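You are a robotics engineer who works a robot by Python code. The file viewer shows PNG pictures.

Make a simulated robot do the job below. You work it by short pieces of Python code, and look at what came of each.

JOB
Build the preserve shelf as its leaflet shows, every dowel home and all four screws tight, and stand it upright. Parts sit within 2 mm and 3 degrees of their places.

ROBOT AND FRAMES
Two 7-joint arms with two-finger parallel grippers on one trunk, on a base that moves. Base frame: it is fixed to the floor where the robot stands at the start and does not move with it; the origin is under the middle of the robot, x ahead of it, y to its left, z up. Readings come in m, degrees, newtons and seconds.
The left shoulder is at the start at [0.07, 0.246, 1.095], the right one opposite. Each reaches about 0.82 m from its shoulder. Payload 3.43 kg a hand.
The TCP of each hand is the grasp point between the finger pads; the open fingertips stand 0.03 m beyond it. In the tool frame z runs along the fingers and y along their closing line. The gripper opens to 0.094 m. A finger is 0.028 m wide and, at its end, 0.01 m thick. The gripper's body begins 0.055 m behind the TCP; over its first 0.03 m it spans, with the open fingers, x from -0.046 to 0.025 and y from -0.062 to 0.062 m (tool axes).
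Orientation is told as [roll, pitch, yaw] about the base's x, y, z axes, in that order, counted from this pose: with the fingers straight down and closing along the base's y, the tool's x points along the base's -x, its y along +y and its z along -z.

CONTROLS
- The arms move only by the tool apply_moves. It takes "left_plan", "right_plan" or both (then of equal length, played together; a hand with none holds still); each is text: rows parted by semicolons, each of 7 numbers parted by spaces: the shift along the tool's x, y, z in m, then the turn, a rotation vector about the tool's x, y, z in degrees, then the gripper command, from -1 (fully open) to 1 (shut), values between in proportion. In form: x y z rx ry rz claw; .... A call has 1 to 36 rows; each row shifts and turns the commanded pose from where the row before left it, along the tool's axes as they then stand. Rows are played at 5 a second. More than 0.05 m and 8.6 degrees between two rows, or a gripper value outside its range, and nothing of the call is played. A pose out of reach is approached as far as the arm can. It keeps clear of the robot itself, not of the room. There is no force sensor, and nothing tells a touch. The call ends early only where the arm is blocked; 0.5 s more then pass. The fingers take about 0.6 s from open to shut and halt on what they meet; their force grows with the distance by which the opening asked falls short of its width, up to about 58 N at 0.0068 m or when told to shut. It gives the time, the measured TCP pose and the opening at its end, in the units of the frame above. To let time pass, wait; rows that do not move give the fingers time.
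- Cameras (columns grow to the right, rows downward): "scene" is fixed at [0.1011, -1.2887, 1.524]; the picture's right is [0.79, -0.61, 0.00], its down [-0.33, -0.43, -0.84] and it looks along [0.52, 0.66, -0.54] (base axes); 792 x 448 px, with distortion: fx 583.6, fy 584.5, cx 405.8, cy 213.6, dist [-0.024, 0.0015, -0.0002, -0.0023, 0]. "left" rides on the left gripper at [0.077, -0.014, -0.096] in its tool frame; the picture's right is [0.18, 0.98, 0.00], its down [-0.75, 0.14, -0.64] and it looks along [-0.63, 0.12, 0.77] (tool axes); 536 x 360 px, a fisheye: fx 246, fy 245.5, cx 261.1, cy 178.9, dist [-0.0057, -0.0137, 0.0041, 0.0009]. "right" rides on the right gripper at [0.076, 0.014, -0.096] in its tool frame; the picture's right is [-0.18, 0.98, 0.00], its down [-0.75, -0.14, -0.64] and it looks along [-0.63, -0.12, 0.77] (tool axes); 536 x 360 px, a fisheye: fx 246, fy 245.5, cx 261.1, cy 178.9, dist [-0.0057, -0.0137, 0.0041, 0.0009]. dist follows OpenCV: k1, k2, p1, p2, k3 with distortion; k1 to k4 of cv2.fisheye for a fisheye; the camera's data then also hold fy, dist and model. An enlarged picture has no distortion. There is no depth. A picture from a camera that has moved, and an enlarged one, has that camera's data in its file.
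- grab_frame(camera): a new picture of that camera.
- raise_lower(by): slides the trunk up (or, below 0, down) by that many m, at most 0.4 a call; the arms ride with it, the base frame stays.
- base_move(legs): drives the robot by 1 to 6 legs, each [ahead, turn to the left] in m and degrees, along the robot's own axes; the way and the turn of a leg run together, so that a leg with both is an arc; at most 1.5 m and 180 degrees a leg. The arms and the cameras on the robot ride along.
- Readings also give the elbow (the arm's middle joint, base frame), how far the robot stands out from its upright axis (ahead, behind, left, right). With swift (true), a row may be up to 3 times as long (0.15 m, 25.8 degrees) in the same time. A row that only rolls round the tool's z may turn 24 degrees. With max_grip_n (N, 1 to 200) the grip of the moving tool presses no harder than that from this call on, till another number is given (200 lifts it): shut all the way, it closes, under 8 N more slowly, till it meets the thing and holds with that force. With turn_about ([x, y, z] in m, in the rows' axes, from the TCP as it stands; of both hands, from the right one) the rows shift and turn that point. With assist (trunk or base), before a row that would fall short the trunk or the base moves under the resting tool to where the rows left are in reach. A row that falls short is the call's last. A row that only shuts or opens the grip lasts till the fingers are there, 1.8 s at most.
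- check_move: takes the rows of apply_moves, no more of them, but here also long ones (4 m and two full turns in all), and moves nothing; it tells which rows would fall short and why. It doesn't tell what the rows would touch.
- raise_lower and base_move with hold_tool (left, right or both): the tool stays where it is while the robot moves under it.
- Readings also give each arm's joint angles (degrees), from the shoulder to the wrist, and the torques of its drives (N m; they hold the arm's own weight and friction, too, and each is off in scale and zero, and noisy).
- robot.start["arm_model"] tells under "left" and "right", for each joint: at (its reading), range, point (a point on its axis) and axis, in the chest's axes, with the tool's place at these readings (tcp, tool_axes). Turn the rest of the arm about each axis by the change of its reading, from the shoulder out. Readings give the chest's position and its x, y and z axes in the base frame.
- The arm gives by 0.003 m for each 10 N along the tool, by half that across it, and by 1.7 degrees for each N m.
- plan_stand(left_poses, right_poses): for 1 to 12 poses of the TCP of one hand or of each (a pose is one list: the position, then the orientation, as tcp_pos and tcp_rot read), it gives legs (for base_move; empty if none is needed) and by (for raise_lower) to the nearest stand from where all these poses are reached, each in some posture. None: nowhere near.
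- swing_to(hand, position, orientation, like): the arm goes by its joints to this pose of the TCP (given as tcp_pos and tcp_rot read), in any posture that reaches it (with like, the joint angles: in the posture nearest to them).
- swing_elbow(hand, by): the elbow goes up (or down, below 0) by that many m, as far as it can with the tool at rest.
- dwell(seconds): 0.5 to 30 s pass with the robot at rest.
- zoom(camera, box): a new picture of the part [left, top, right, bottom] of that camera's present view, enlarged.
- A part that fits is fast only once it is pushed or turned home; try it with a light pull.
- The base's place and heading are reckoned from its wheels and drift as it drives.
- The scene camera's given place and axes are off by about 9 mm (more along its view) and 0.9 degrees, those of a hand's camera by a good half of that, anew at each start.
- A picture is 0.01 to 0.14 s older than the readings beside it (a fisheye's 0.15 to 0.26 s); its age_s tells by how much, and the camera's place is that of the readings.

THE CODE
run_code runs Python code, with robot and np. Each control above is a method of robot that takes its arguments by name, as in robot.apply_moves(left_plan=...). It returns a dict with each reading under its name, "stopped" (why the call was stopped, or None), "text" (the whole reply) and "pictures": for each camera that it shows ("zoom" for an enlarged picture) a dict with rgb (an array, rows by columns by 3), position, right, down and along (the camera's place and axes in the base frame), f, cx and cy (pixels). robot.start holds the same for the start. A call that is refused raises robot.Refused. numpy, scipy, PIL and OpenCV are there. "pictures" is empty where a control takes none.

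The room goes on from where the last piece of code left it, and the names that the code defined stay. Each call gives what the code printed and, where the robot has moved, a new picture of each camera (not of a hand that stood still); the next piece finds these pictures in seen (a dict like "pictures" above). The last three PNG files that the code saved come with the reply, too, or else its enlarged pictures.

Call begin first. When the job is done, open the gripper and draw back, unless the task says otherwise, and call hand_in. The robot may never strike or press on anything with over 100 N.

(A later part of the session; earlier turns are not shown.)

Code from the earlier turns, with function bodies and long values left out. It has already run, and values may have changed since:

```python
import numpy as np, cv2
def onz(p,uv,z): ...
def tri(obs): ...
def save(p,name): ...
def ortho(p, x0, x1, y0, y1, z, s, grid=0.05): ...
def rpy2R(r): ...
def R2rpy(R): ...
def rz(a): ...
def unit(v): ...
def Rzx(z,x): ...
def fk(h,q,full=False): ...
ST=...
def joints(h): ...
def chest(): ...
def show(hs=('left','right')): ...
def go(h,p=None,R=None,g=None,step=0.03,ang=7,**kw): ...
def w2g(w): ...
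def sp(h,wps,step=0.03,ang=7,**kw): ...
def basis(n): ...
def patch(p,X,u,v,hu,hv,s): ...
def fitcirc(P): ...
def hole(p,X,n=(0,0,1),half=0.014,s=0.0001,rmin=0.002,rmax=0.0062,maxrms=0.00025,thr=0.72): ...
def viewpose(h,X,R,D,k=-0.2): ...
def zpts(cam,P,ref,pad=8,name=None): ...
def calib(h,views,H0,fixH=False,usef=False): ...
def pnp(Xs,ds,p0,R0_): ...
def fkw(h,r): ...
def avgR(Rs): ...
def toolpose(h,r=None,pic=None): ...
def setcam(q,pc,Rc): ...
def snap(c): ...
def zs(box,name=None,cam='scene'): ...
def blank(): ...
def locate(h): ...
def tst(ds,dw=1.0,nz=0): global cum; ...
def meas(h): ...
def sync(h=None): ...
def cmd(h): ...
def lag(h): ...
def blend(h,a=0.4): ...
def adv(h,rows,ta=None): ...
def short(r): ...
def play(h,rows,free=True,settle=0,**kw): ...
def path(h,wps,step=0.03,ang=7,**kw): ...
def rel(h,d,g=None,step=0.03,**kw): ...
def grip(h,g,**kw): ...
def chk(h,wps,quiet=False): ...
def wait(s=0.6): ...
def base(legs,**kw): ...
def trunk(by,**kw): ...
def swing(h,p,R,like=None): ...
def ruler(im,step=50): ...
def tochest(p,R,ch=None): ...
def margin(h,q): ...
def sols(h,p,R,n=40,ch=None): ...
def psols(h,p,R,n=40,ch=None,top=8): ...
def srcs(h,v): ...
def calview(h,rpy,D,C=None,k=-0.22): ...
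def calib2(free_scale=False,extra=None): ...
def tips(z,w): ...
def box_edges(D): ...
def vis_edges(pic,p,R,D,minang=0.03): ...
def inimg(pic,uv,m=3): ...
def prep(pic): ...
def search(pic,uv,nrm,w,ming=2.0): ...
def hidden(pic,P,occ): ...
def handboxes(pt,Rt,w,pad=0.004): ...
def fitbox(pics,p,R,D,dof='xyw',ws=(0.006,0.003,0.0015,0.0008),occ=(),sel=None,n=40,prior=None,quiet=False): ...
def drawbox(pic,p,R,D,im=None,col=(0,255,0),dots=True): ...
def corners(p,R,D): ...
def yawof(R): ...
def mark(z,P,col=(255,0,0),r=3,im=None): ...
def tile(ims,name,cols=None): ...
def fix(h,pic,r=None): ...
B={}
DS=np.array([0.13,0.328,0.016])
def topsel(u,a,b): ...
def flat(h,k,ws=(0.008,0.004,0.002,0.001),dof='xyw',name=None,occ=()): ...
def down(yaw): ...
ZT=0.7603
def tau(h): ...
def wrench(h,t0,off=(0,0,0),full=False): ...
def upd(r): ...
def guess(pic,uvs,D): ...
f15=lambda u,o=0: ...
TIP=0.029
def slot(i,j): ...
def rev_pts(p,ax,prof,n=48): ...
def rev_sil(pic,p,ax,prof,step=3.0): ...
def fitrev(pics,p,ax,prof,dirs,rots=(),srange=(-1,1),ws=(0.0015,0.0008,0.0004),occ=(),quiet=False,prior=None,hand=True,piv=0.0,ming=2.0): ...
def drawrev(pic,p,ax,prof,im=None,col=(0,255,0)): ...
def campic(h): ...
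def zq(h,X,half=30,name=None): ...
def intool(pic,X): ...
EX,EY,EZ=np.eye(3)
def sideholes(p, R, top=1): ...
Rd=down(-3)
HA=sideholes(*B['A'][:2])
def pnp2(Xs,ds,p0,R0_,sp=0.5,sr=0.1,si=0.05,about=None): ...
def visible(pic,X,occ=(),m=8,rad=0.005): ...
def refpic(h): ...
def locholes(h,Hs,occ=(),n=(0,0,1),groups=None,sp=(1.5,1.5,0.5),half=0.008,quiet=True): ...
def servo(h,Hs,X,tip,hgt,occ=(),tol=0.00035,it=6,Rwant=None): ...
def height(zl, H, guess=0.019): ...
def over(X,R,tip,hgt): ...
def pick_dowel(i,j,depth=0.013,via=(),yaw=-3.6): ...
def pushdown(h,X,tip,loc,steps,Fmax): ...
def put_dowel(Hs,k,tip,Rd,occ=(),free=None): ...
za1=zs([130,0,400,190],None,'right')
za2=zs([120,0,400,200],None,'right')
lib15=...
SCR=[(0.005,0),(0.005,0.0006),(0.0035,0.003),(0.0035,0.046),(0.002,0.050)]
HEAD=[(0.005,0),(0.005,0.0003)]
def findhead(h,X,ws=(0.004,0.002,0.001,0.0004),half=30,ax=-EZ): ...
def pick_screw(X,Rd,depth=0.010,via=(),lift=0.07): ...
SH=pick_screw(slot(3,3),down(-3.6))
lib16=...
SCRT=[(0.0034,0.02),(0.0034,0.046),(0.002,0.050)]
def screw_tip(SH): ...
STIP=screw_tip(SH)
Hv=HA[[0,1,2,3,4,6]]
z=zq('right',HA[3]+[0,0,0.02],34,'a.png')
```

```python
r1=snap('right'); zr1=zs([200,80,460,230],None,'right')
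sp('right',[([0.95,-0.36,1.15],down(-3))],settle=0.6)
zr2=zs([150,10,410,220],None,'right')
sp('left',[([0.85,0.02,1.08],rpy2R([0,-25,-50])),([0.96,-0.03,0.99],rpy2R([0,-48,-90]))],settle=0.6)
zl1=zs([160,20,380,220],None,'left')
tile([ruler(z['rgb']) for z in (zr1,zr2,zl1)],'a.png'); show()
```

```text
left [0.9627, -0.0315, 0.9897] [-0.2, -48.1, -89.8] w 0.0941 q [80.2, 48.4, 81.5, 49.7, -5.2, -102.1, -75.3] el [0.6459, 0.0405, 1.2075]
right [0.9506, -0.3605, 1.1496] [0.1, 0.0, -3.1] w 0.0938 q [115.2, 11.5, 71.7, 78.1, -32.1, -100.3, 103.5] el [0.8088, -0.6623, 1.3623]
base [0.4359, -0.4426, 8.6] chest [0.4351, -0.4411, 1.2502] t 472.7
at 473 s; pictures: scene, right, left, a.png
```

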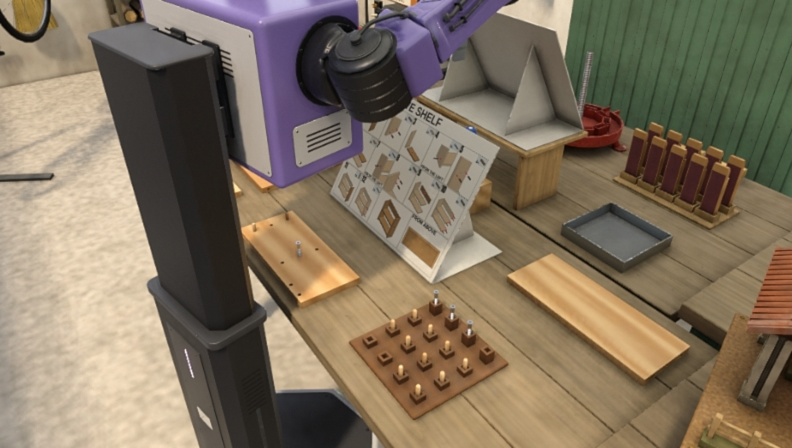

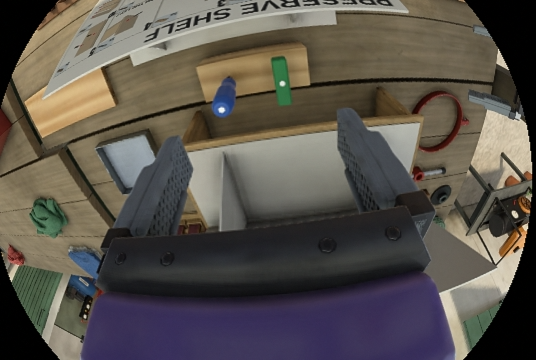

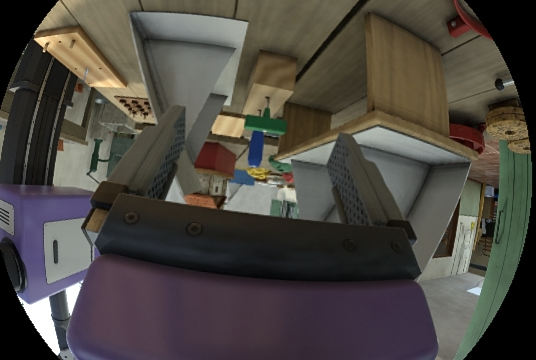

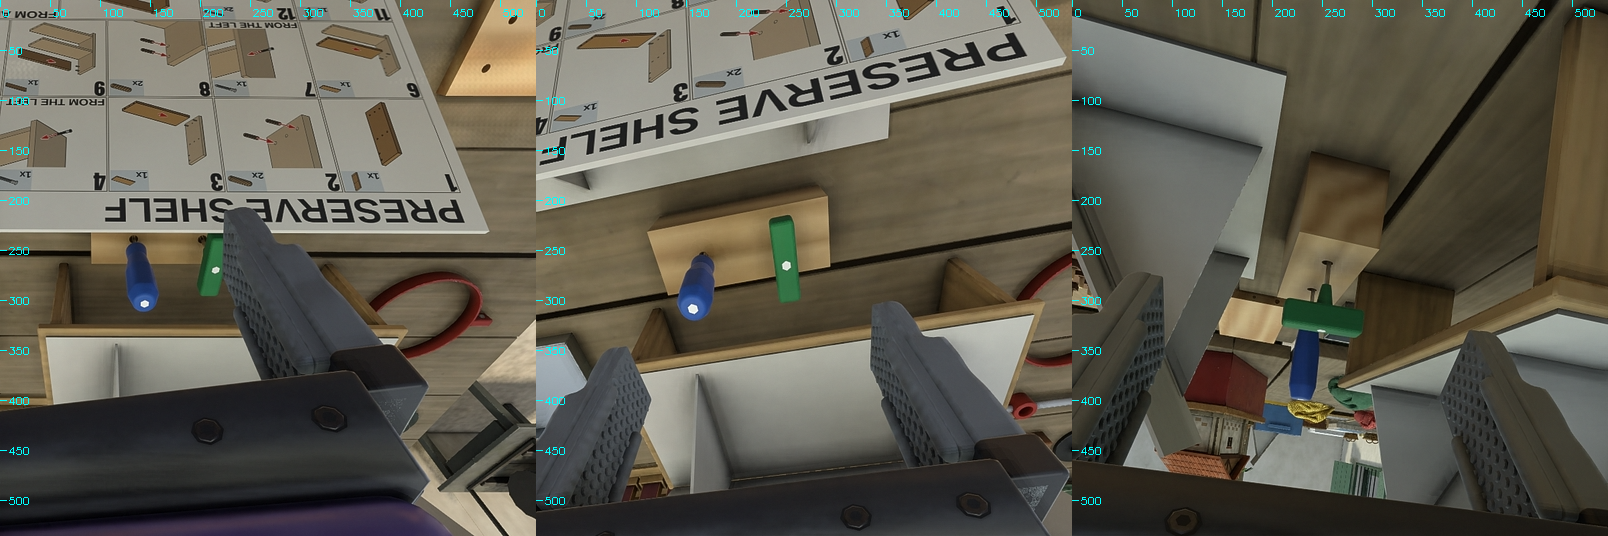

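```python
print('leaflet top-left',tri([(zr1,(488,233)),(zr2,(1065-536,63))]))
print('stand corner',tri([(zr1,(407,327)),(zr2,(1046-536,302))]),tri([(zr1,(39,327)),(zl1,(1338-1072,386))]))
print('gusset',tri([(zr1,(117,345)),(zr2,(697-536,375))]))
Xb=tri([(zr1,(145,303)),(zr2,(693-536,309))]); print('blue',Xb)
Xg=tri([(zr1,(216,270)),(zr2,(786-536,266)),(zl1,(1321-1072,331))]); print('green',Xg); Xg=Xg[0]
Hg=tri([(zl1,(1327-1072,263)),(zr1,(204,240))]); print('hole',Hg)
k1=zq('right',Xg,36); k2=zq('left',Xg-[0,0,0.03],40)
tile([ruler(mark(k1,[Xg])),ruler(mark(k2,[Xg]))],'a.png')
```

```text
leaflet top-left (array([ 0.8918, -0.2034,  1.0249]), [0.00033462955815678264, 0.00033462955815650547])
stand corner (array([ 1.0851, -0.0929,  0.9038]), [0.000435798633958564, 0.0004357986339584487]) (array([ 1.0473, -0.5403,  0.9193]), [0.0019802887793195856, 0.001980288779319599])
gusset (array([ 1.0726, -0.45  ,  0.9267]), [0.000347532429361184, 0.0003475324293613292])
blue (array([ 0.9896, -0.4212,  0.9558]), [0.0005733958905083146, 0.0005733958905082979])
green (array([ 0.9931, -0.3374,  0.8976]), [0.0007714692515327549, 0.0004311545745984105, 0.000549681462907428])
hole (array([ 0.9901, -0.3367,  0.8324]), [0.00011244072731105347, 0.00011244072731104426])
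at 473 s; pictures: a.png
```

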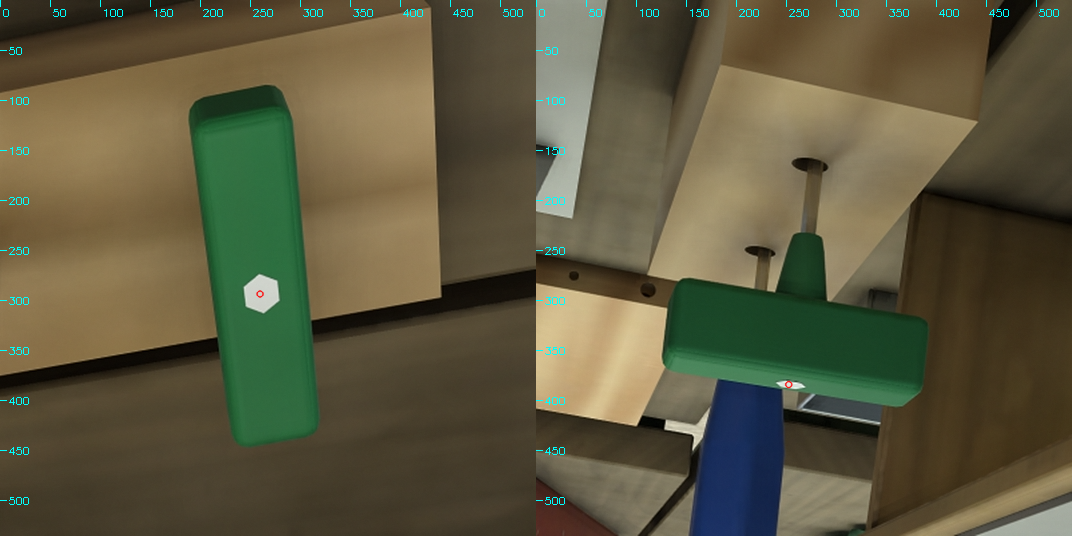

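```python
P=onz(k1,[(240,113),(276,438)],Xg[2]-0.002); print(P,np.linalg.norm(P[1]-P[0]))
yk=np.degrees(np.arctan2(*(P[1]-P[0])[[1,0]])); print(yk)
KEY0=dict(top=Xg.copy(),hole=Hg[0].copy(),yaw=yk)
axk=unit([0.0025,-0.0005,0.066]); Rk=Rzx(-axk,rz(yk)@[0,1,0]); print(R2rpy(Rk))
pk=Xg-axk*(0.024-TIP)
wps=[([0.95,-0.33,1.12],Rk,w2g(0.090)),(pk+axk*0.12,Rk),(pk+axk*0.045,Rk,None,0.015)]
if chk('right',wps+[(pk,Rk)]):
    path('right',wps[:2],settle=0.5); show(['right'])
    print(fk('right',joints('right'),True)[2]@chest()[1].T+chest()[0])
zs([150,20,400,250],'a.png','left')
```

```text
[[ 0.9555 -0.3349  0.8956]
 [ 1.0289 -0.3395  0.8956]] 0.07347504910946309
-3.5706458941959625
[ -2.1921   0.2976 -93.582 ]
every row is in reach
right [0.9975, -0.339, 1.0217] [-2.3, 0.2, -93.3] w 0.09 q [114.7, -11.5, 33.9, 58.8, -7.0, -74.1, 162.0] el [0.792, -0.5607, 1.3485]
base [0.4359, -0.4426, 8.6] chest [0.4341, -0.4411, 1.2531] t 477.2
[[ 0.5294 -0.6057  1.2532]
 [ 0.5396 -0.6742  1.2532]
 [ 0.6135 -0.6456  1.2889]
 [ 0.7908 -0.5619  1.3481]
 [ 0.8719 -0.4914  1.3201]
 [ 1.0038 -0.3405  1.2125]
 [ 1.0018 -0.3401  1.1575]]
at 477 s; pictures: scene, right, a.png
```

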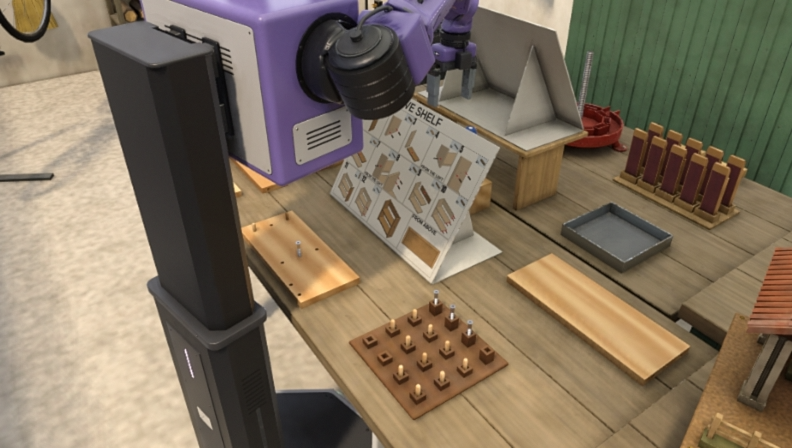

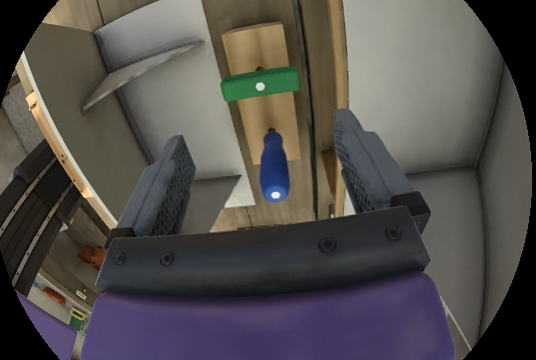

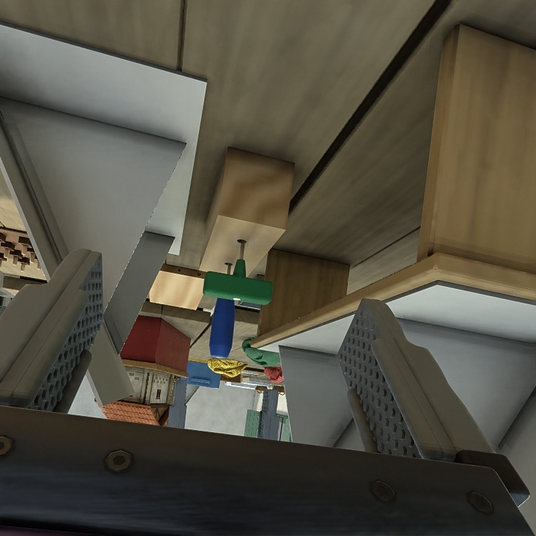

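```python
go('right',pk+axk*0.035,Rk,w2g(0.087),step=0.015,settle=0.5); print(lag('right'))
a1=zs([190,60,350,220],None,'left'); a2=zq('right',Xg,90)
print(fk('right',joints('right'),True)[2][3:6]@chest()[1].T+chest()[0])
tile([a1['rgb'],mark(a2,[Xg])],'a.png')
```

```text
[-0.3976 -0.6917 -0.4772  0.0387 -0.0297 -0.1129]
[[ 0.8001 -0.5485  1.2929]
 [ 0.8793 -0.4809  1.2542]
 [ 1.0026 -0.3377  1.1277]]
at 480 s; pictures: scene, right, a.png
```

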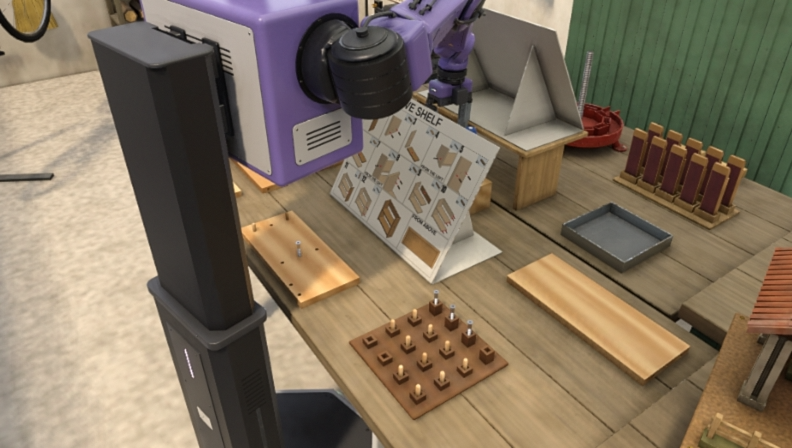

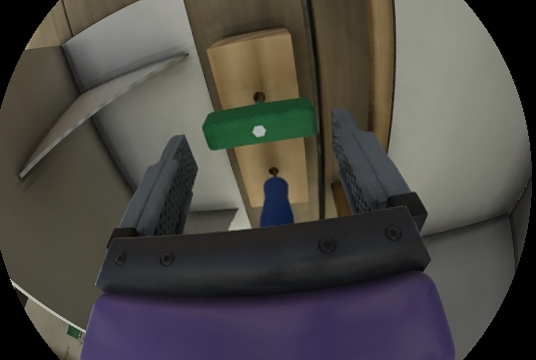

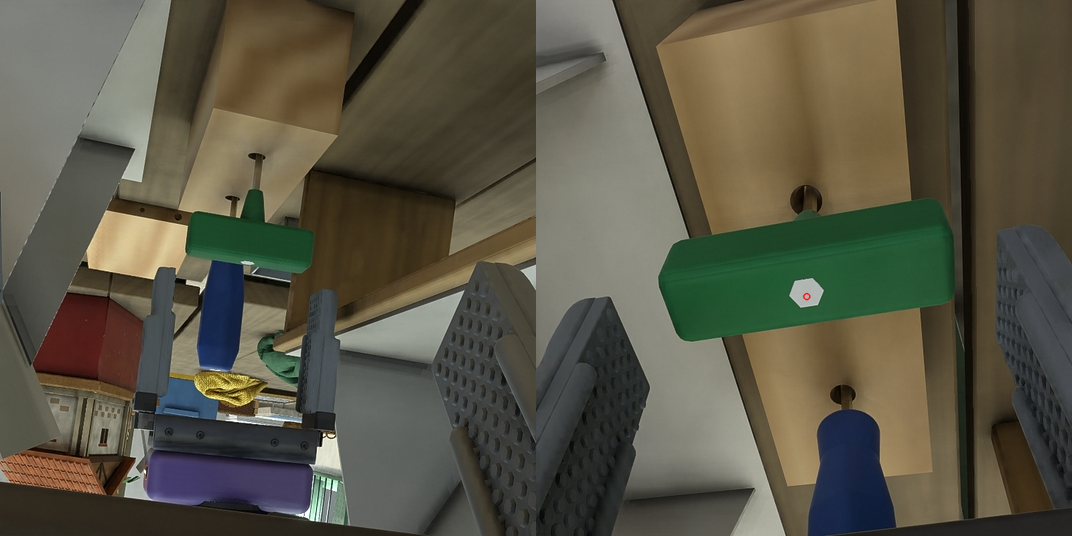

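```python
go('right',pk,Rk,step=0.008,settle=0.5); print(lag('right'))
grip('right',1,settle=0.5); print(ST.r['right_width'],lag('right'))
KEY0['grasp']=meas('right')
go('right',pk+axk*0.09,step=0.008,settle=0.6); print(ST.r['right_width'],lag('right'))
pt,Rt=meas('right')
k1=zq('right',pt+Rt@[0,0,0.07],45); k2=zq('left',pt+Rt@[0,0,0.075],45)
ax_pts=[pt+Rt@[0,0,s] for s in np.arange(0.005,0.15,0.01)]
tile([ruler(mark(k1,ax_pts,r=1)),ruler(mark(k2,ax_pts,r=1))],'a.png')
```

```text
[-0.961   0.1191 -0.4469  0.0557 -0.0087 -0.1092]
0.0749 [-0.5814 -0.5656 -0.3466  0.1457 -0.1309 -0.0695]
0.0749 [ 0.4108 -0.3122  0.5564  0.0213 -0.059  -0.0478]
at 487 s; pictures: scene, right, a.png
```

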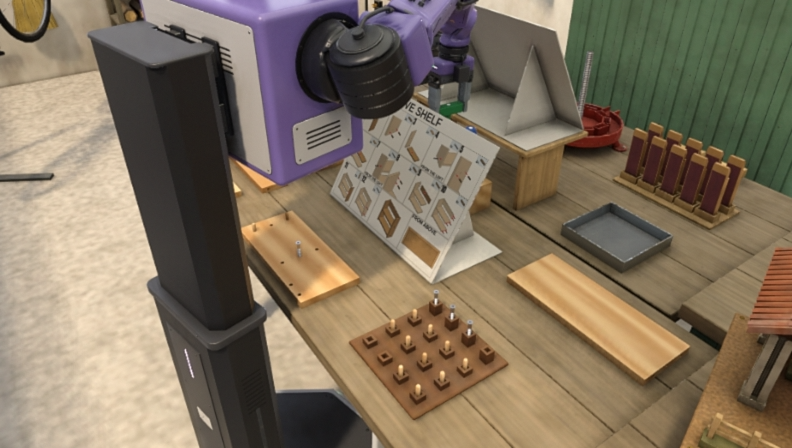

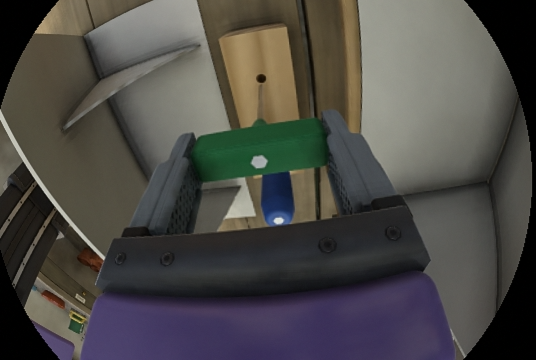

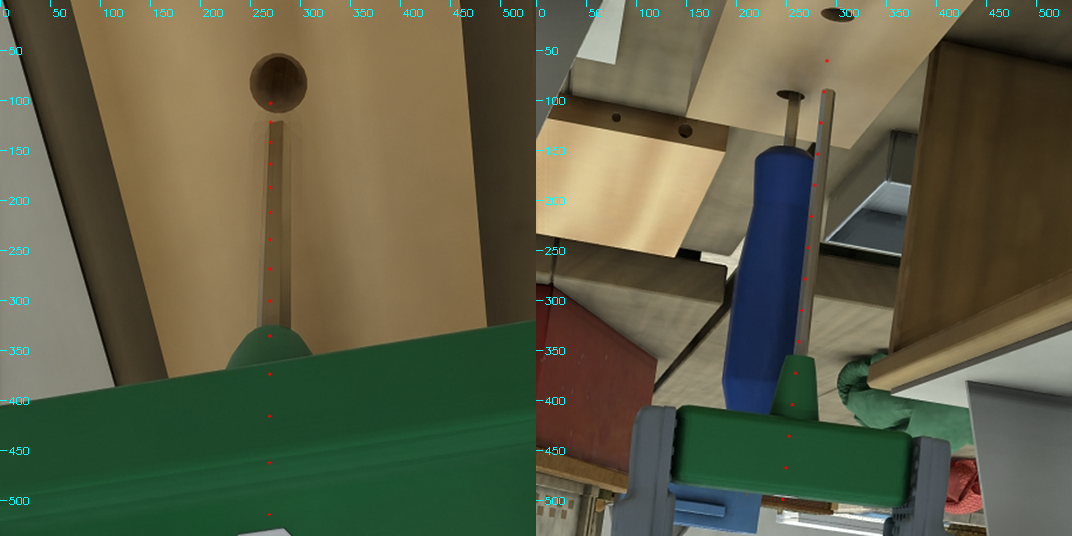

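```python
o=hole(k1,KEY0['hole'],half=0.012,rmax=0.007,thr=0.8); print(o and (o['X'],o['r']))
KT=np.array([0,0.0006,0.135])
tipw=k1['tp']+k1['tR']@KT; print(tipw, tipw-axk*(tipw[2]-0.8315))
t0=tau('right')
go('right',pk+axk*0.055,step=0.008,settle=0.5); print(lag('right'))
z=zq('right',KEY0['hole'],40,'a.png')
go('right',pk+axk*0.001,step=0.008,settle=0.5); print(lag('right'))
grip('right',w2g(0.087),settle=0.5)
sp('right',[(pk+axk*0.04,None,None,0.01),(pk+axk*0.12,None),([0.95,-0.33,1.13],None),([0.88,-0.55,1.14],down(-30)),([0.88,-0.84,1.10],down(-3),-1),([0.90,-0.86,1.0],down(-3))],settle=0.5)
B['s2']=(np.array([0.895,-0.857,ZT+0.008]),rz(-2.5),DS)
flat('right','s2',ws=(0.015,0.008,0.004,0.002,0.001),name='b.png'); show(['right'])
```

```text
(array([ 0.9908, -0.3379,  0.8324]), np.float64(0.00541057347966263))
[ 0.991  -0.3372  0.8564] [ 0.99   -0.337   0.8315]
[ 0.4908  0.134  -0.1311  0.0454 -0.0541 -0.0335]
[-0.0713 -0.1196 -0.8283  0.0211 -0.0346 -0.0188]
fit n=273 inl=1.00 rms=0.050 sd [0.0038 0.0068 0.0025]
s2 [ 0.8985 -0.8645  0.7683] yaw -3.36 
right [0.9001, -0.8621, 0.9987] [0.2, 0.0, -3.3] w 0.0937 q [150.0, 104.0, 27.0, 109.5, -66.8, -110.2, 60.2] el [0.5773, -0.9595, 1.1924]
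base [0.4359, -0.4426, 8.6] chest [0.4351, -0.4407, 1.2545] t 500.1
at 500 s; pictures: scene, right, a.png, b.png
```

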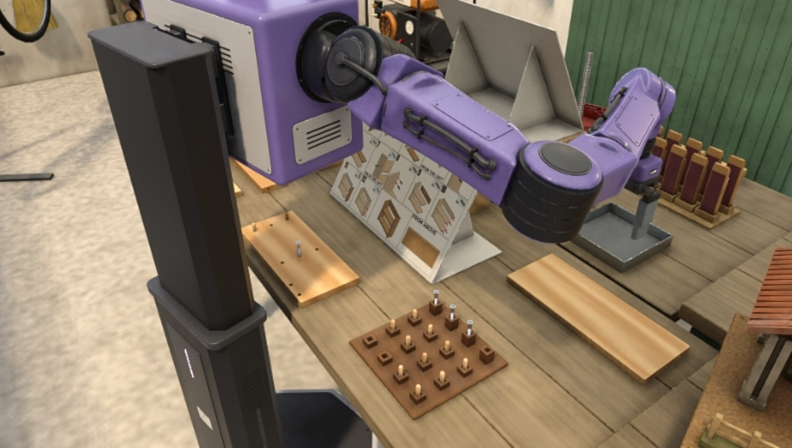

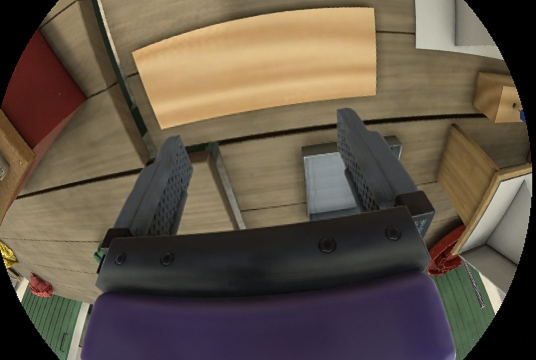

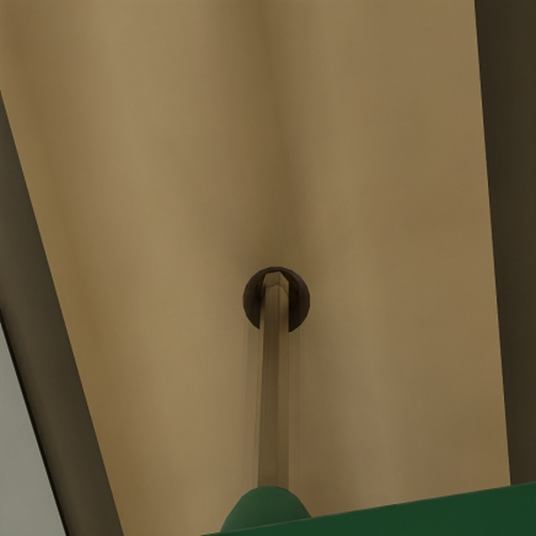

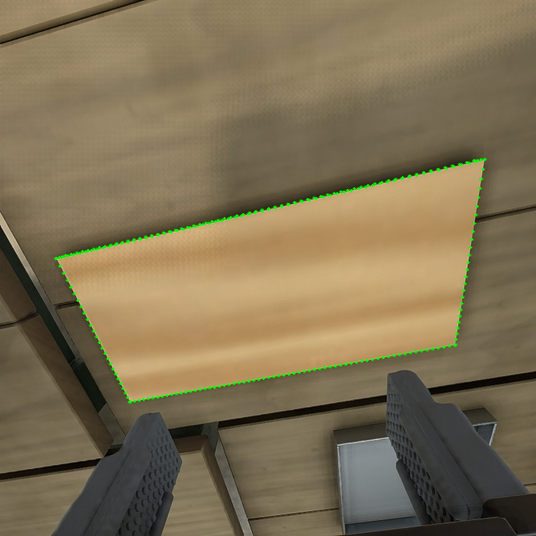

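```python
pa1=snap('right')
sp('right',[([0.74,-0.90,1.0],down(-3))],settle=0.5); pa2=snap('right')
m1=ortho(pa1,0.38,1.2,-1.15,-0.58,ZT,0.001); m2=ortho(pa2,0.38,1.2,-1.15,-0.58,ZT,0.001)
tile([m1,m2],'a.png')
```

```text
at 502 s; pictures: scene, right, a.png
```

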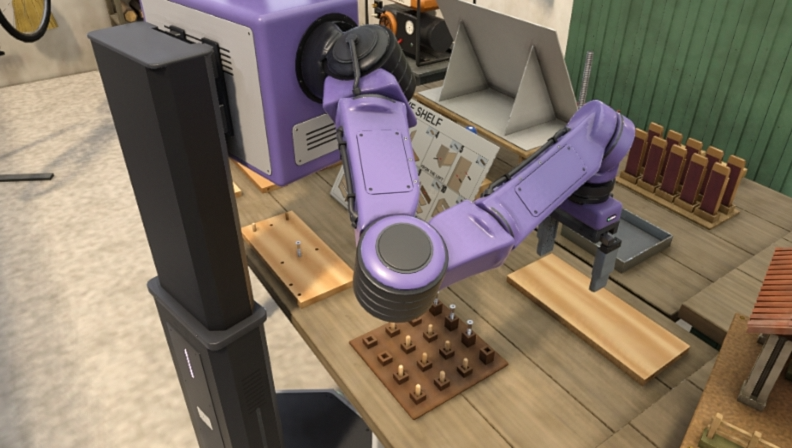

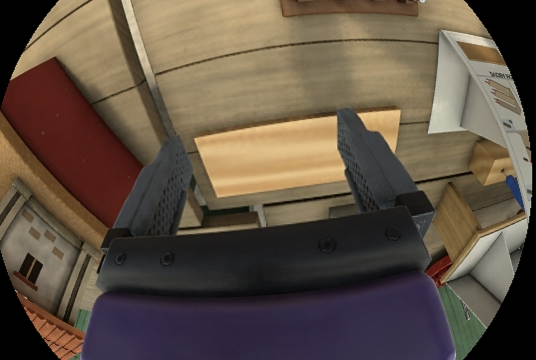

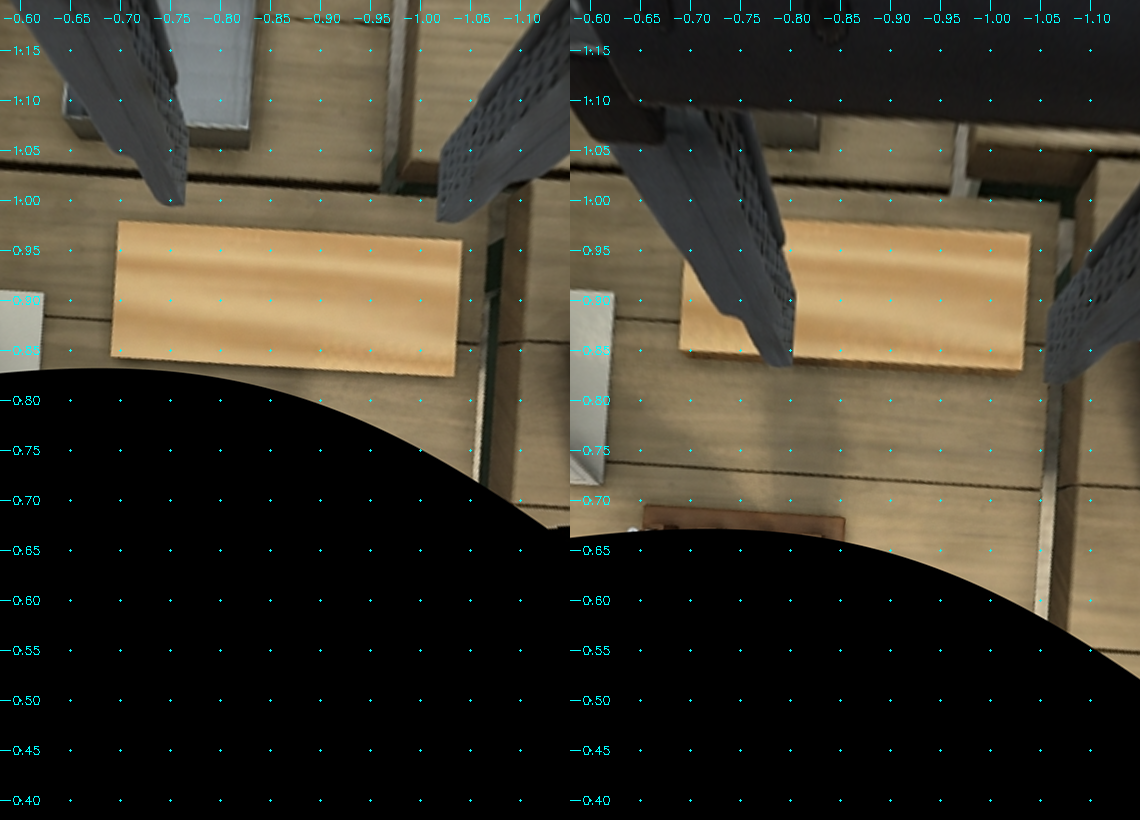

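```python
ps,Rs,_=B['s2']
def arc(p0,c,angs,yaw0):
    c=np.array([c[0],c[1],p0[2]]); return [(c+rz(a)@(p0-c),down(yaw0+a)) for a in angs]
st=ps+Rs@np.array([0.065+0.014+0.006,-0.12,0]); st[2]=ZT+0.033
c=(ps+Rs@np.array([0,0.085,0]))[:2]
w1=[(st+[0,0,0.1],down(-3.4),1),(st+[0,0,0.03],None),(st,None,None,0.01)]
w2=arc(st,c,np.arange(-6,-43,-6),-3.4)
if chk('right',w1+w2):
    path('right',w1,settle=0.5); print(lag('right'))
    path('right',w2,step=0.009,settle=0.5); print(lag('right'))
    pe,Re=cmd('right')
    sp('right',[(pe-Re[:,0]*0.006,None),(pe-Re[:,0]*0.006+[0,0,0.04],None,None,0.015),([0.82,-0.87,1.03],down(-30),-1)],settle=0.5)
    Q=rz(-40); B['s2']=(np.r_[c,ps[2]]+Q@(ps-np.r_[c,ps[2]]),Q@Rs,DS)
    pa=snap('right'); save(drawbox(pa,*B['s2']),'a.png')
```

```text
every row is in reach
[ 0.831  -0.5297  0.0037  0.1059 -0.0933  0.0865]
[-0.7175  0.1243  0.1853 -0.031   0.0419 -0.0042]
at 516 s; pictures: scene, right, a.png
```

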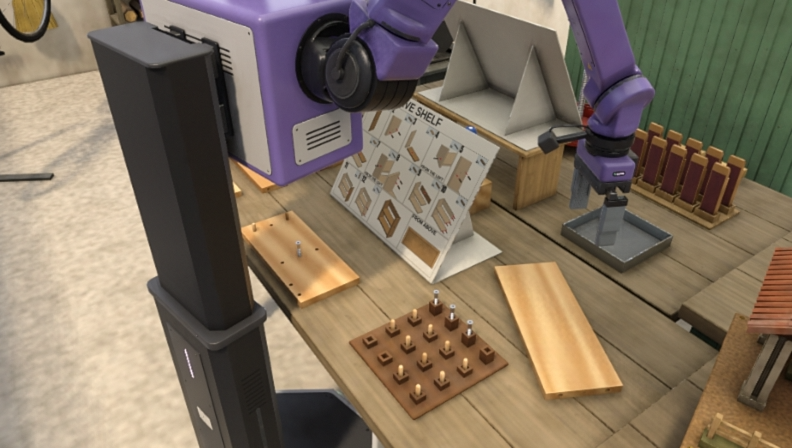

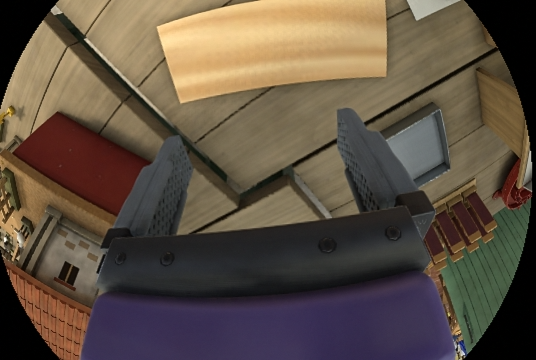

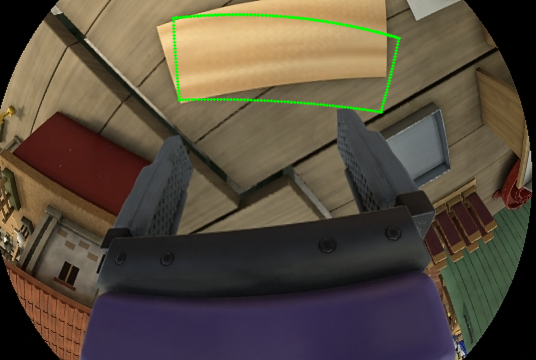

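```python
def init2(pic,k,uva,uvb,sa,sb):
    D=B[k][2]; P=onz(pic,[uva,uvb],ZT+0.016); la=np.r_[np.array(sa)*D[:2]/2,0]; lb=np.r_[np.array(sb)*D[:2]/2,0]
    a=np.degrees(np.arctan2(*(P[1]-P[0])[[1,0]])-np.arctan2(*(lb-la)[[1,0]])); R=rz(a); p=P.mean(0)-R@(la+lb)/2; p[2]=ZT+0.008; B[k]=(p,R,D)
init2(pa,'s2',(181,103),(386,77),(1,-1),(1,1))
flat('right','s2',name='a.png'); print(corners(*B['s2'])[1::2])
```

```text
fit n=320 inl=0.88 rms=0.105 sd [0.015  0.0222 0.0053]
s2 [ 0.8148 -0.8357  0.7683] yaw -31.16 
[[ 0.6743 -0.9424  0.7763]
 [ 0.844  -0.6617  0.7763]
 [ 0.7856 -1.0096  0.7763]
 [ 0.9553 -0.7289  0.7763]]
at 516 s; pictures: a.png
```

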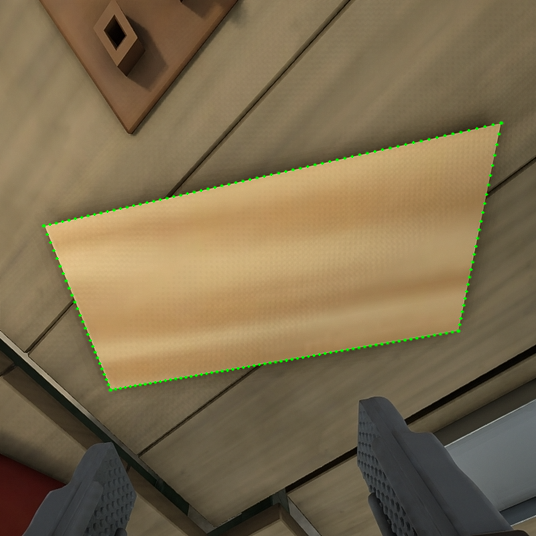

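```python
lib17='''
def push_turn(h,k,side,ly,ang,yawoff,look,k2=0.022):
    # shut fingers on the long edge (side=+1: local +x edge) at local y=ly; the board turns by ang about its far point
    p,R,D=B[k]; y0=yawof(R)
    st=p+R@np.array([side*(D[0]/2+0.014+0.006),ly,0]); st[2]=ZT+0.033; ct=st-R[:,0]*side*0.006
    c=p+R@np.array([0,-k2/ly,0]); n=int(np.ceil(abs(ang)/5))
    w1=[(st+[0,0,0.09],down(y0+yawoff),1),(st+[0,0,0.03],None),(st,None,None,0.01)]
    c3=np.r_[c[:2],ct[2]]; w2=[(ct,None)]+[(c3+rz(a)@(ct-c3),down(y0+yawoff+a)) for a in np.linspace(0,ang,n+1)[1:]]
    if not chk(h,w1+w2,True): raise RuntimeError('reach')
    path(h,w1); path(h,w2,step=0.009,settle=0.5)
    Q=rz(ang); B[k]=(c+Q@(p-c),Q@R,D); pe=cmd(h)[0]+B[k][1][:,0]*side*0.006
    sp(h,[(pe,None),(pe+[0,0,0.04],None,None,0.015),(look[0],down(look[1]),-1)],settle=0.5)
    return flat(h,k,ws=(0.025,0.015,0.008,0.004,0.002,0.001))
def push_end(h,k,end,pto,yawto,yawoff,look):
    # open fingers on the end (end=+1: local +y end); the board goes to centre pto, yaw yawto
    p,R,D=B[k]; y0=yawof(R); off=np.array([0,end*(D[1]/2+0.014),0])
    st=p+R@(off+[0,end*0.006,0]); st[2]=ZT+0.033; en=np.r_[pto[:2],0]+rz(yawto)@off; en[2]=st[2]
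    w1=[(st+[0,0,0.09],down(y0+yawoff),-1),(st+[0,0,0.03],None),(st,None,None,0.01)]; w2=[(en,down(yawto+yawoff))]
    if not chk(h,w1+w2,True): raise RuntimeError('reach')
    path(h,w1); path(h,w2,step=0.01,ang=3,settle=0.5)
    B[k]=(np.r_[pto[:2],p[2]],rz(yawto),D); pe=cmd(h)[0]+B[k][1][:,1]*end*0.006
    sp(h,[(pe,None),(pe+[0,0,0.04],None,None,0.015),(look[0],down(look[1]),-1)],settle=0.5)
    return flat(h,k,ws=(0.02,0.012,0.006,0.003,0.001))
'''
open('lib17.py','w').write(lib17); exec(lib17)
im=push_turn('right','s2',-1,0.10,-15,0,([0.82,-0.88,1.03],-40))
print(corners(*B['s2'])[1::2]); save(im,'a.png')
```

```text
fit n=279 inl=1.00 rms=0.076 sd [0.0086 0.0084 0.0037]
s2 [ 0.8563 -0.8728  0.7683] yaw -47.04 
[[ 0.692  -0.937   0.7763]
 [ 0.9321 -0.7135  0.7763]
 [ 0.7806 -1.0322  0.7763]
 [ 1.0207 -0.8086  0.7763]]
at 526 s; pictures: scene, right, a.png
```

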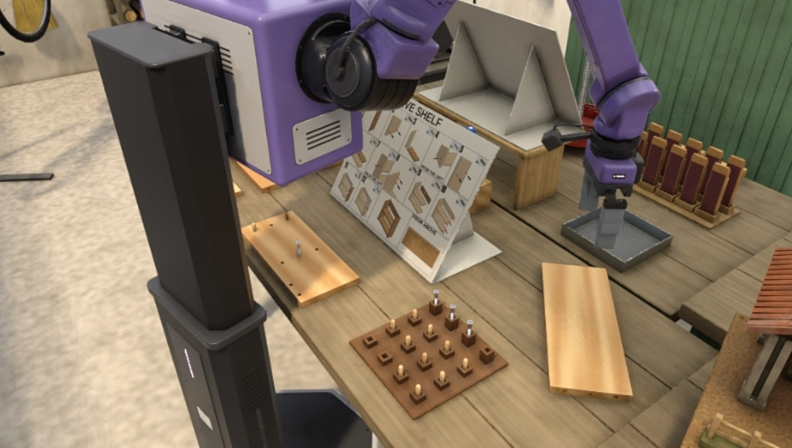

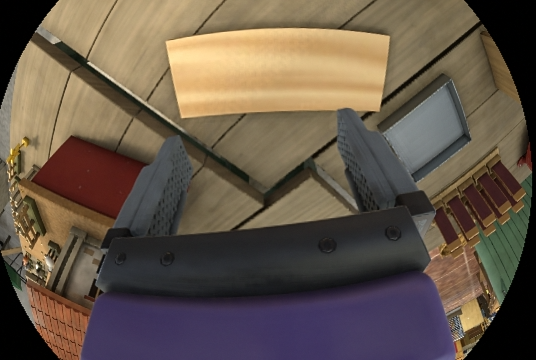

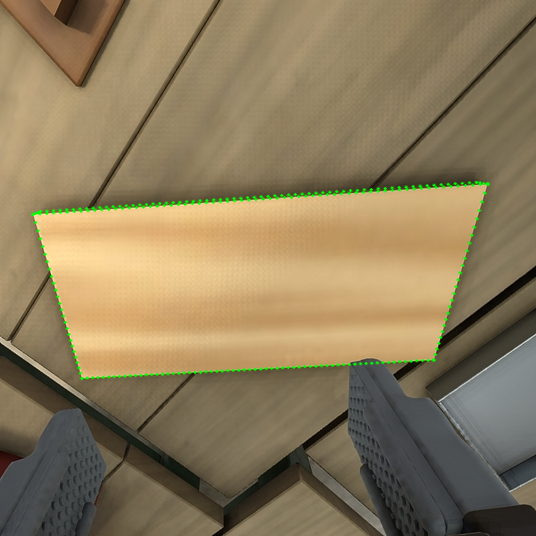

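```python
ims=[push_turn('right','s2',1,-0.13,-8,0,([0.82,-0.88,1.03],-45))]
ps,Rs,_=B['s2']; print(corners(*B['s2'])[1::2])
ims.append(push_end('right','s2',1,ps-Rs[:,1]*0.045,yawof(Rs),90,([0.80,-0.90,1.03],-50)))
print(corners(*B['s2'])[1::2])
ims.append(push_turn('right','s2',-1,0.13,-81-yawof(B['s2'][1]),0,([0.80,-0.93,1.03],-70)))
print(corners(*B['s2'])[1::2]); tile(ims,'a.png')
```

```text
fit n=296 inl=1.00 rms=0.066 sd [0.0074 0.0064 0.003 ]
s2 [ 0.8411 -0.853   0.7683] yaw -54.48 
[[ 0.6699 -0.8954  0.7763]
 [ 0.9368 -0.7048  0.7763]
 [ 0.7454 -1.0012  0.7763]
 [ 1.0124 -0.8107  0.7763]]
fit n=320 inl=0.93 rms=0.132 sd [0.0461 0.0338 0.0065]
s2 [ 0.806  -0.8782  0.7683] yaw -54.50 
[[ 0.6348 -0.9205  0.7763]
 [ 0.9018 -0.73    0.7763]
 [ 0.7103 -1.0263  0.7763]
 [ 0.9773 -0.8358  0.7763]]
fit n=275 inl=0.98 rms=0.064 sd [0.009  0.0053 0.0032]
s2 [ 0.8358 -0.9533  0.7683] yaw -79.74 
[[ 0.6629 -0.9185  0.7763]
 [ 0.9856 -0.8601  0.7763]
 [ 0.686  -1.0465  0.7763]
 [ 1.0088 -0.988   0.7763]]
at 557 s; pictures: scene, right, a.png
```

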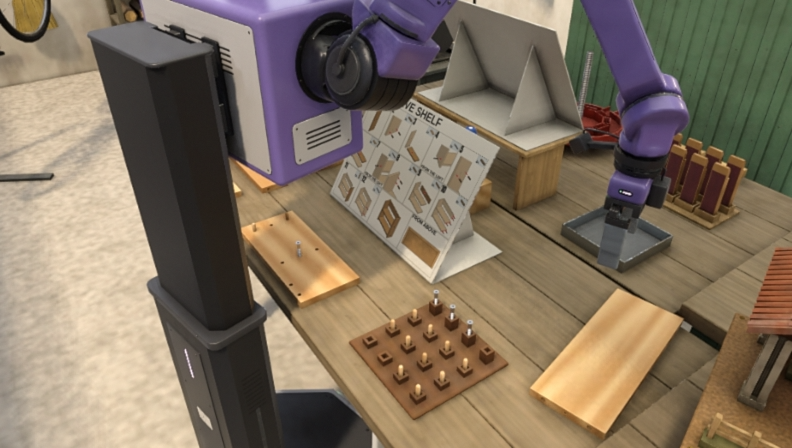

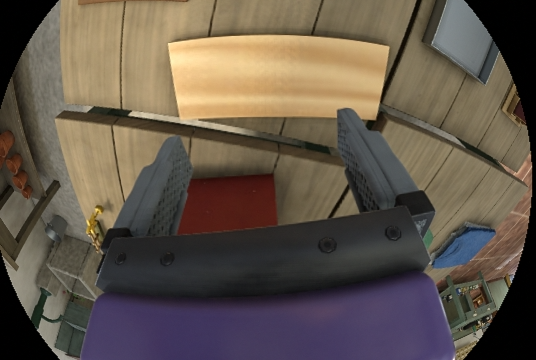

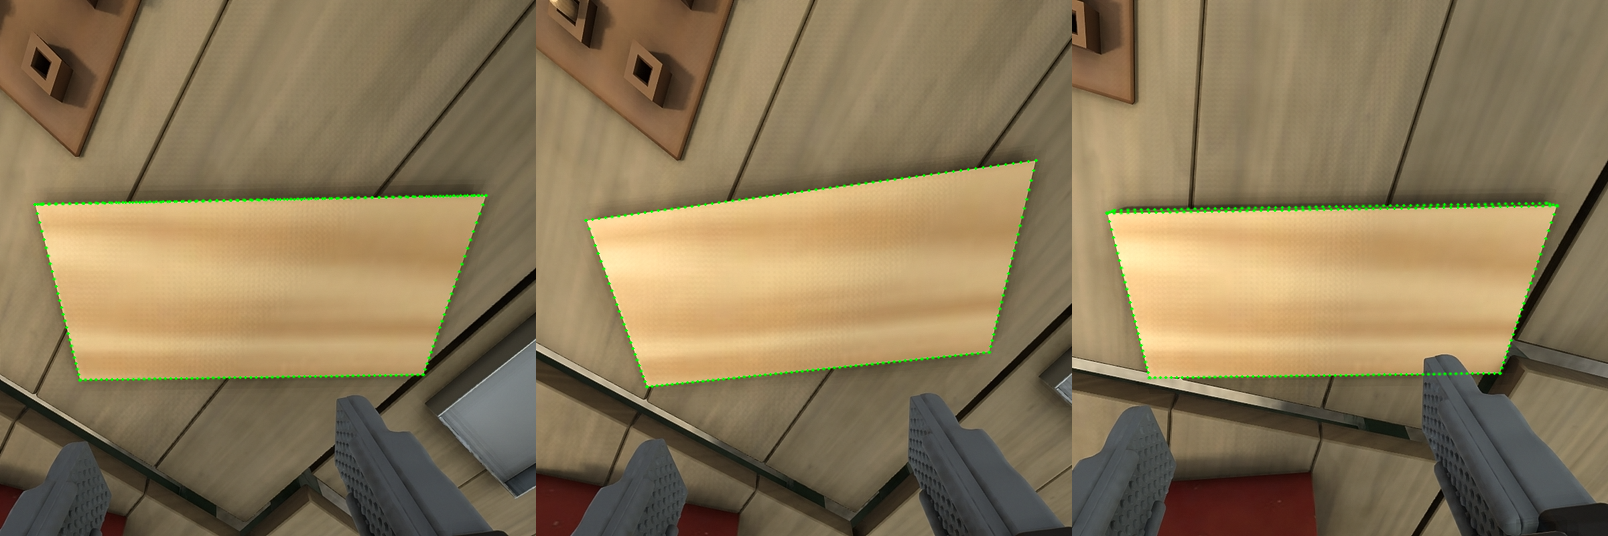

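```python
src=lib17.replace("def push_end(h,k,end,pto,yawto,yawoff,look):","def push_end(h,k,end,pto,yawto,yawoff,look,w=0.094):").replace("down(y0+yawoff),-1),(st+[0,0,0.03]","down(y0+yawoff),w2g(w)),(st+[0,0,0.03]")
open('lib17.py','w').write(src); exec(src)
im=push_end('right','s2',1,np.array([0.71,-0.960]),-92,90,([0.72,-0.93,1.03],-80),w=0.058)
print(corners(*B['s2'])[1::2]); save(im,'a.png'); show(['right'])
```

```text
fit n=279 inl=1.00 rms=0.100 sd [0.022  0.0078 0.0049]
s2 [ 0.7089 -0.9657  0.7683] yaw -88.95 
[[ 0.5438 -0.9037  0.7763]
 [ 0.8717 -0.8977  0.7763]
 [ 0.5461 -1.0337  0.7763]
 [ 0.8741 -1.0277  0.7763]]
right [0.7192, -0.9305, 1.029] [0.3, -0.2, -79.9] w 0.094 q [164.6, 18.1, -61.7, 131.4, 20.0, -29.9, 21.8] el [0.6419, -0.7752, 1.5073]
base [0.4359, -0.4427, 8.6] chest [0.4349, -0.4414, 1.2529] t 568.9
at 569 s; pictures: scene, right, a.png
```

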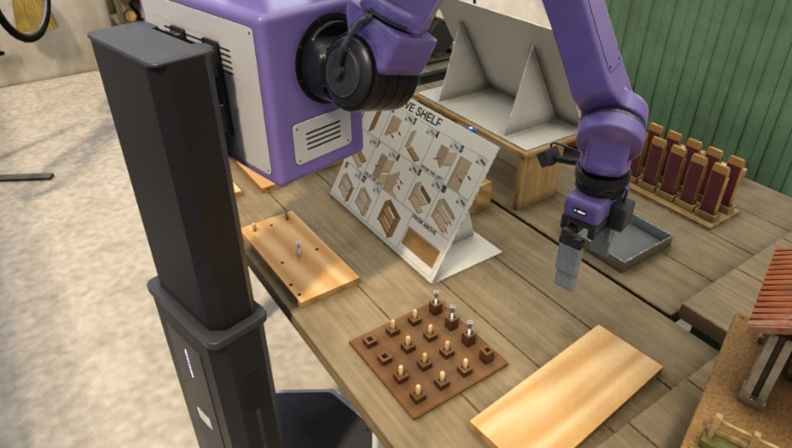

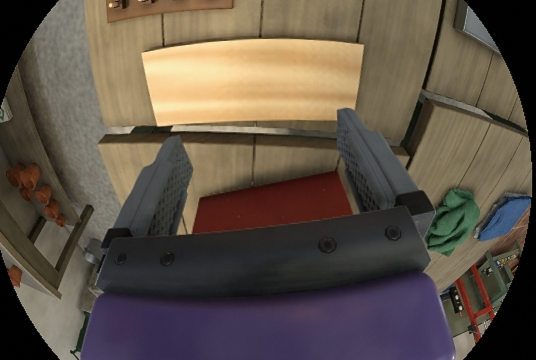

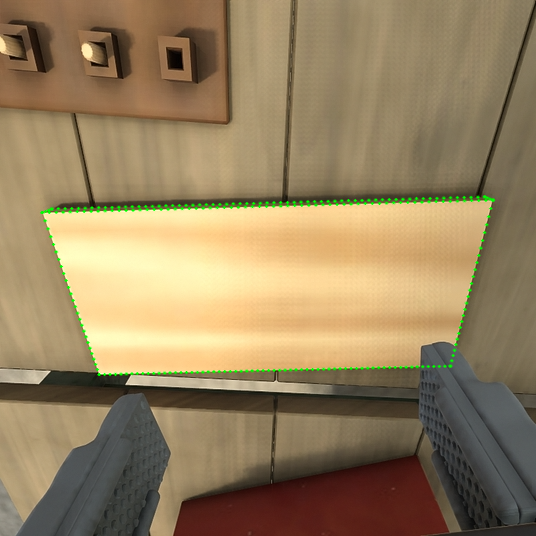

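```python
im=push_end('right','s2',1,np.array([0.497,-0.947]),-96,90,([0.66,-0.93,0.93],-80))
print(corners(*B['s2'])[1::2]); save(im,'a.png'); show(['right'])
```

```text
fit n=286 inl=0.85 rms=0.125 sd [0.0228 0.0121 0.007 ]
s2 [ 0.4974 -0.9485  0.7683] yaw -95.84 
[[ 0.3409 -0.8671  0.7763]
 [ 0.6672 -0.9005  0.7763]
 [ 0.3277 -0.9965  0.7763]
 [ 0.654  -1.0298  0.7763]]
right [0.6605, -0.9293, 0.9286] [0.3, -0.1, -79.8] w 0.094 q [163.5, 39.2, -67.5, 131.8, 20.1, -7.4, -0.8] el [0.6386, -0.8637, 1.4475]
base [0.4359, -0.4427, 8.6] chest [0.4348, -0.4415, 1.253] t 582.1
at 582 s; pictures: scene, right, a.png
```

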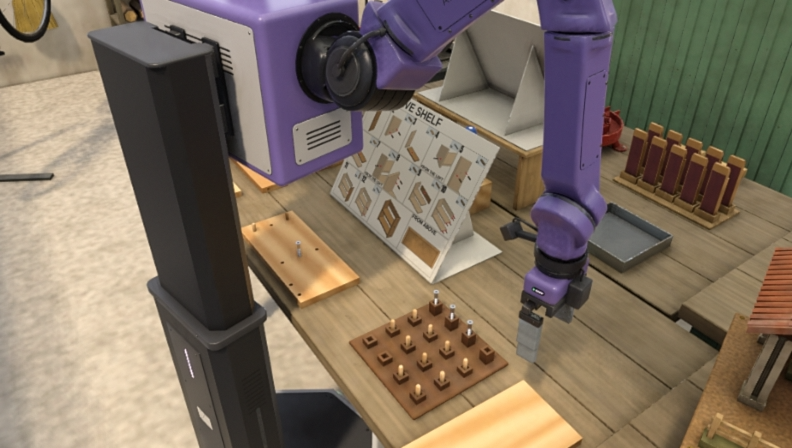

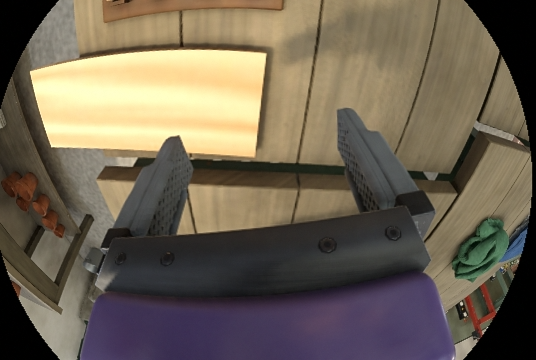

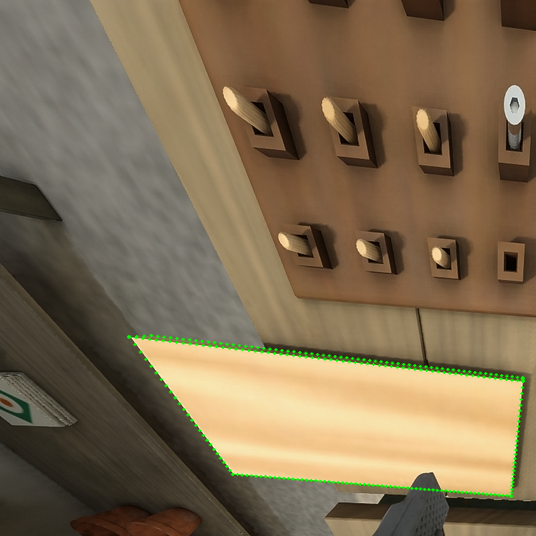

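```python
sp('right',[([0.80,-0.85,1.13],down(-20))])
swing('right',[0.80,-0.62,1.17],down(-3),like=[125,45,70,125,-35,-100,100]); show(['right'])
sp('right',[([0.88,-0.42,1.16],down(-40)),([0.95,-0.33,1.13],Rk,w2g(0.087)),(pk+axk*0.12,Rk),(pk+axk*0.04,Rk,None,0.015)],settle=0.6)
a2=zq('right',Xg,90); save(mark(a2,[Xg]),'a.png'); show(['right'])
```

```text
right [0.8003, -0.6201, 1.1703] [-0.2, -0.1, -2.8] w 0.094 q [145.7, 70.5, 54.9, 137.5, -29.7, -110.5, 108.6] el [0.6584, -0.9251, 1.3442]
base [0.4359, -0.4427, 8.6] chest [0.4345, -0.4408, 1.2558] t 588.3
right [0.9958, -0.3369, 0.9429] [-2.3, 0.5, -93.8] w 0.087 q [104.7, -14.4, 29.9, 53.8, -10.2, -67.0, 159.5] el [0.7987, -0.5497, 1.2978]
base [0.4359, -0.4427, 8.6] chest [0.4355, -0.441, 1.2529] t 594.6
at 595 s; pictures: scene, right, a.png
```

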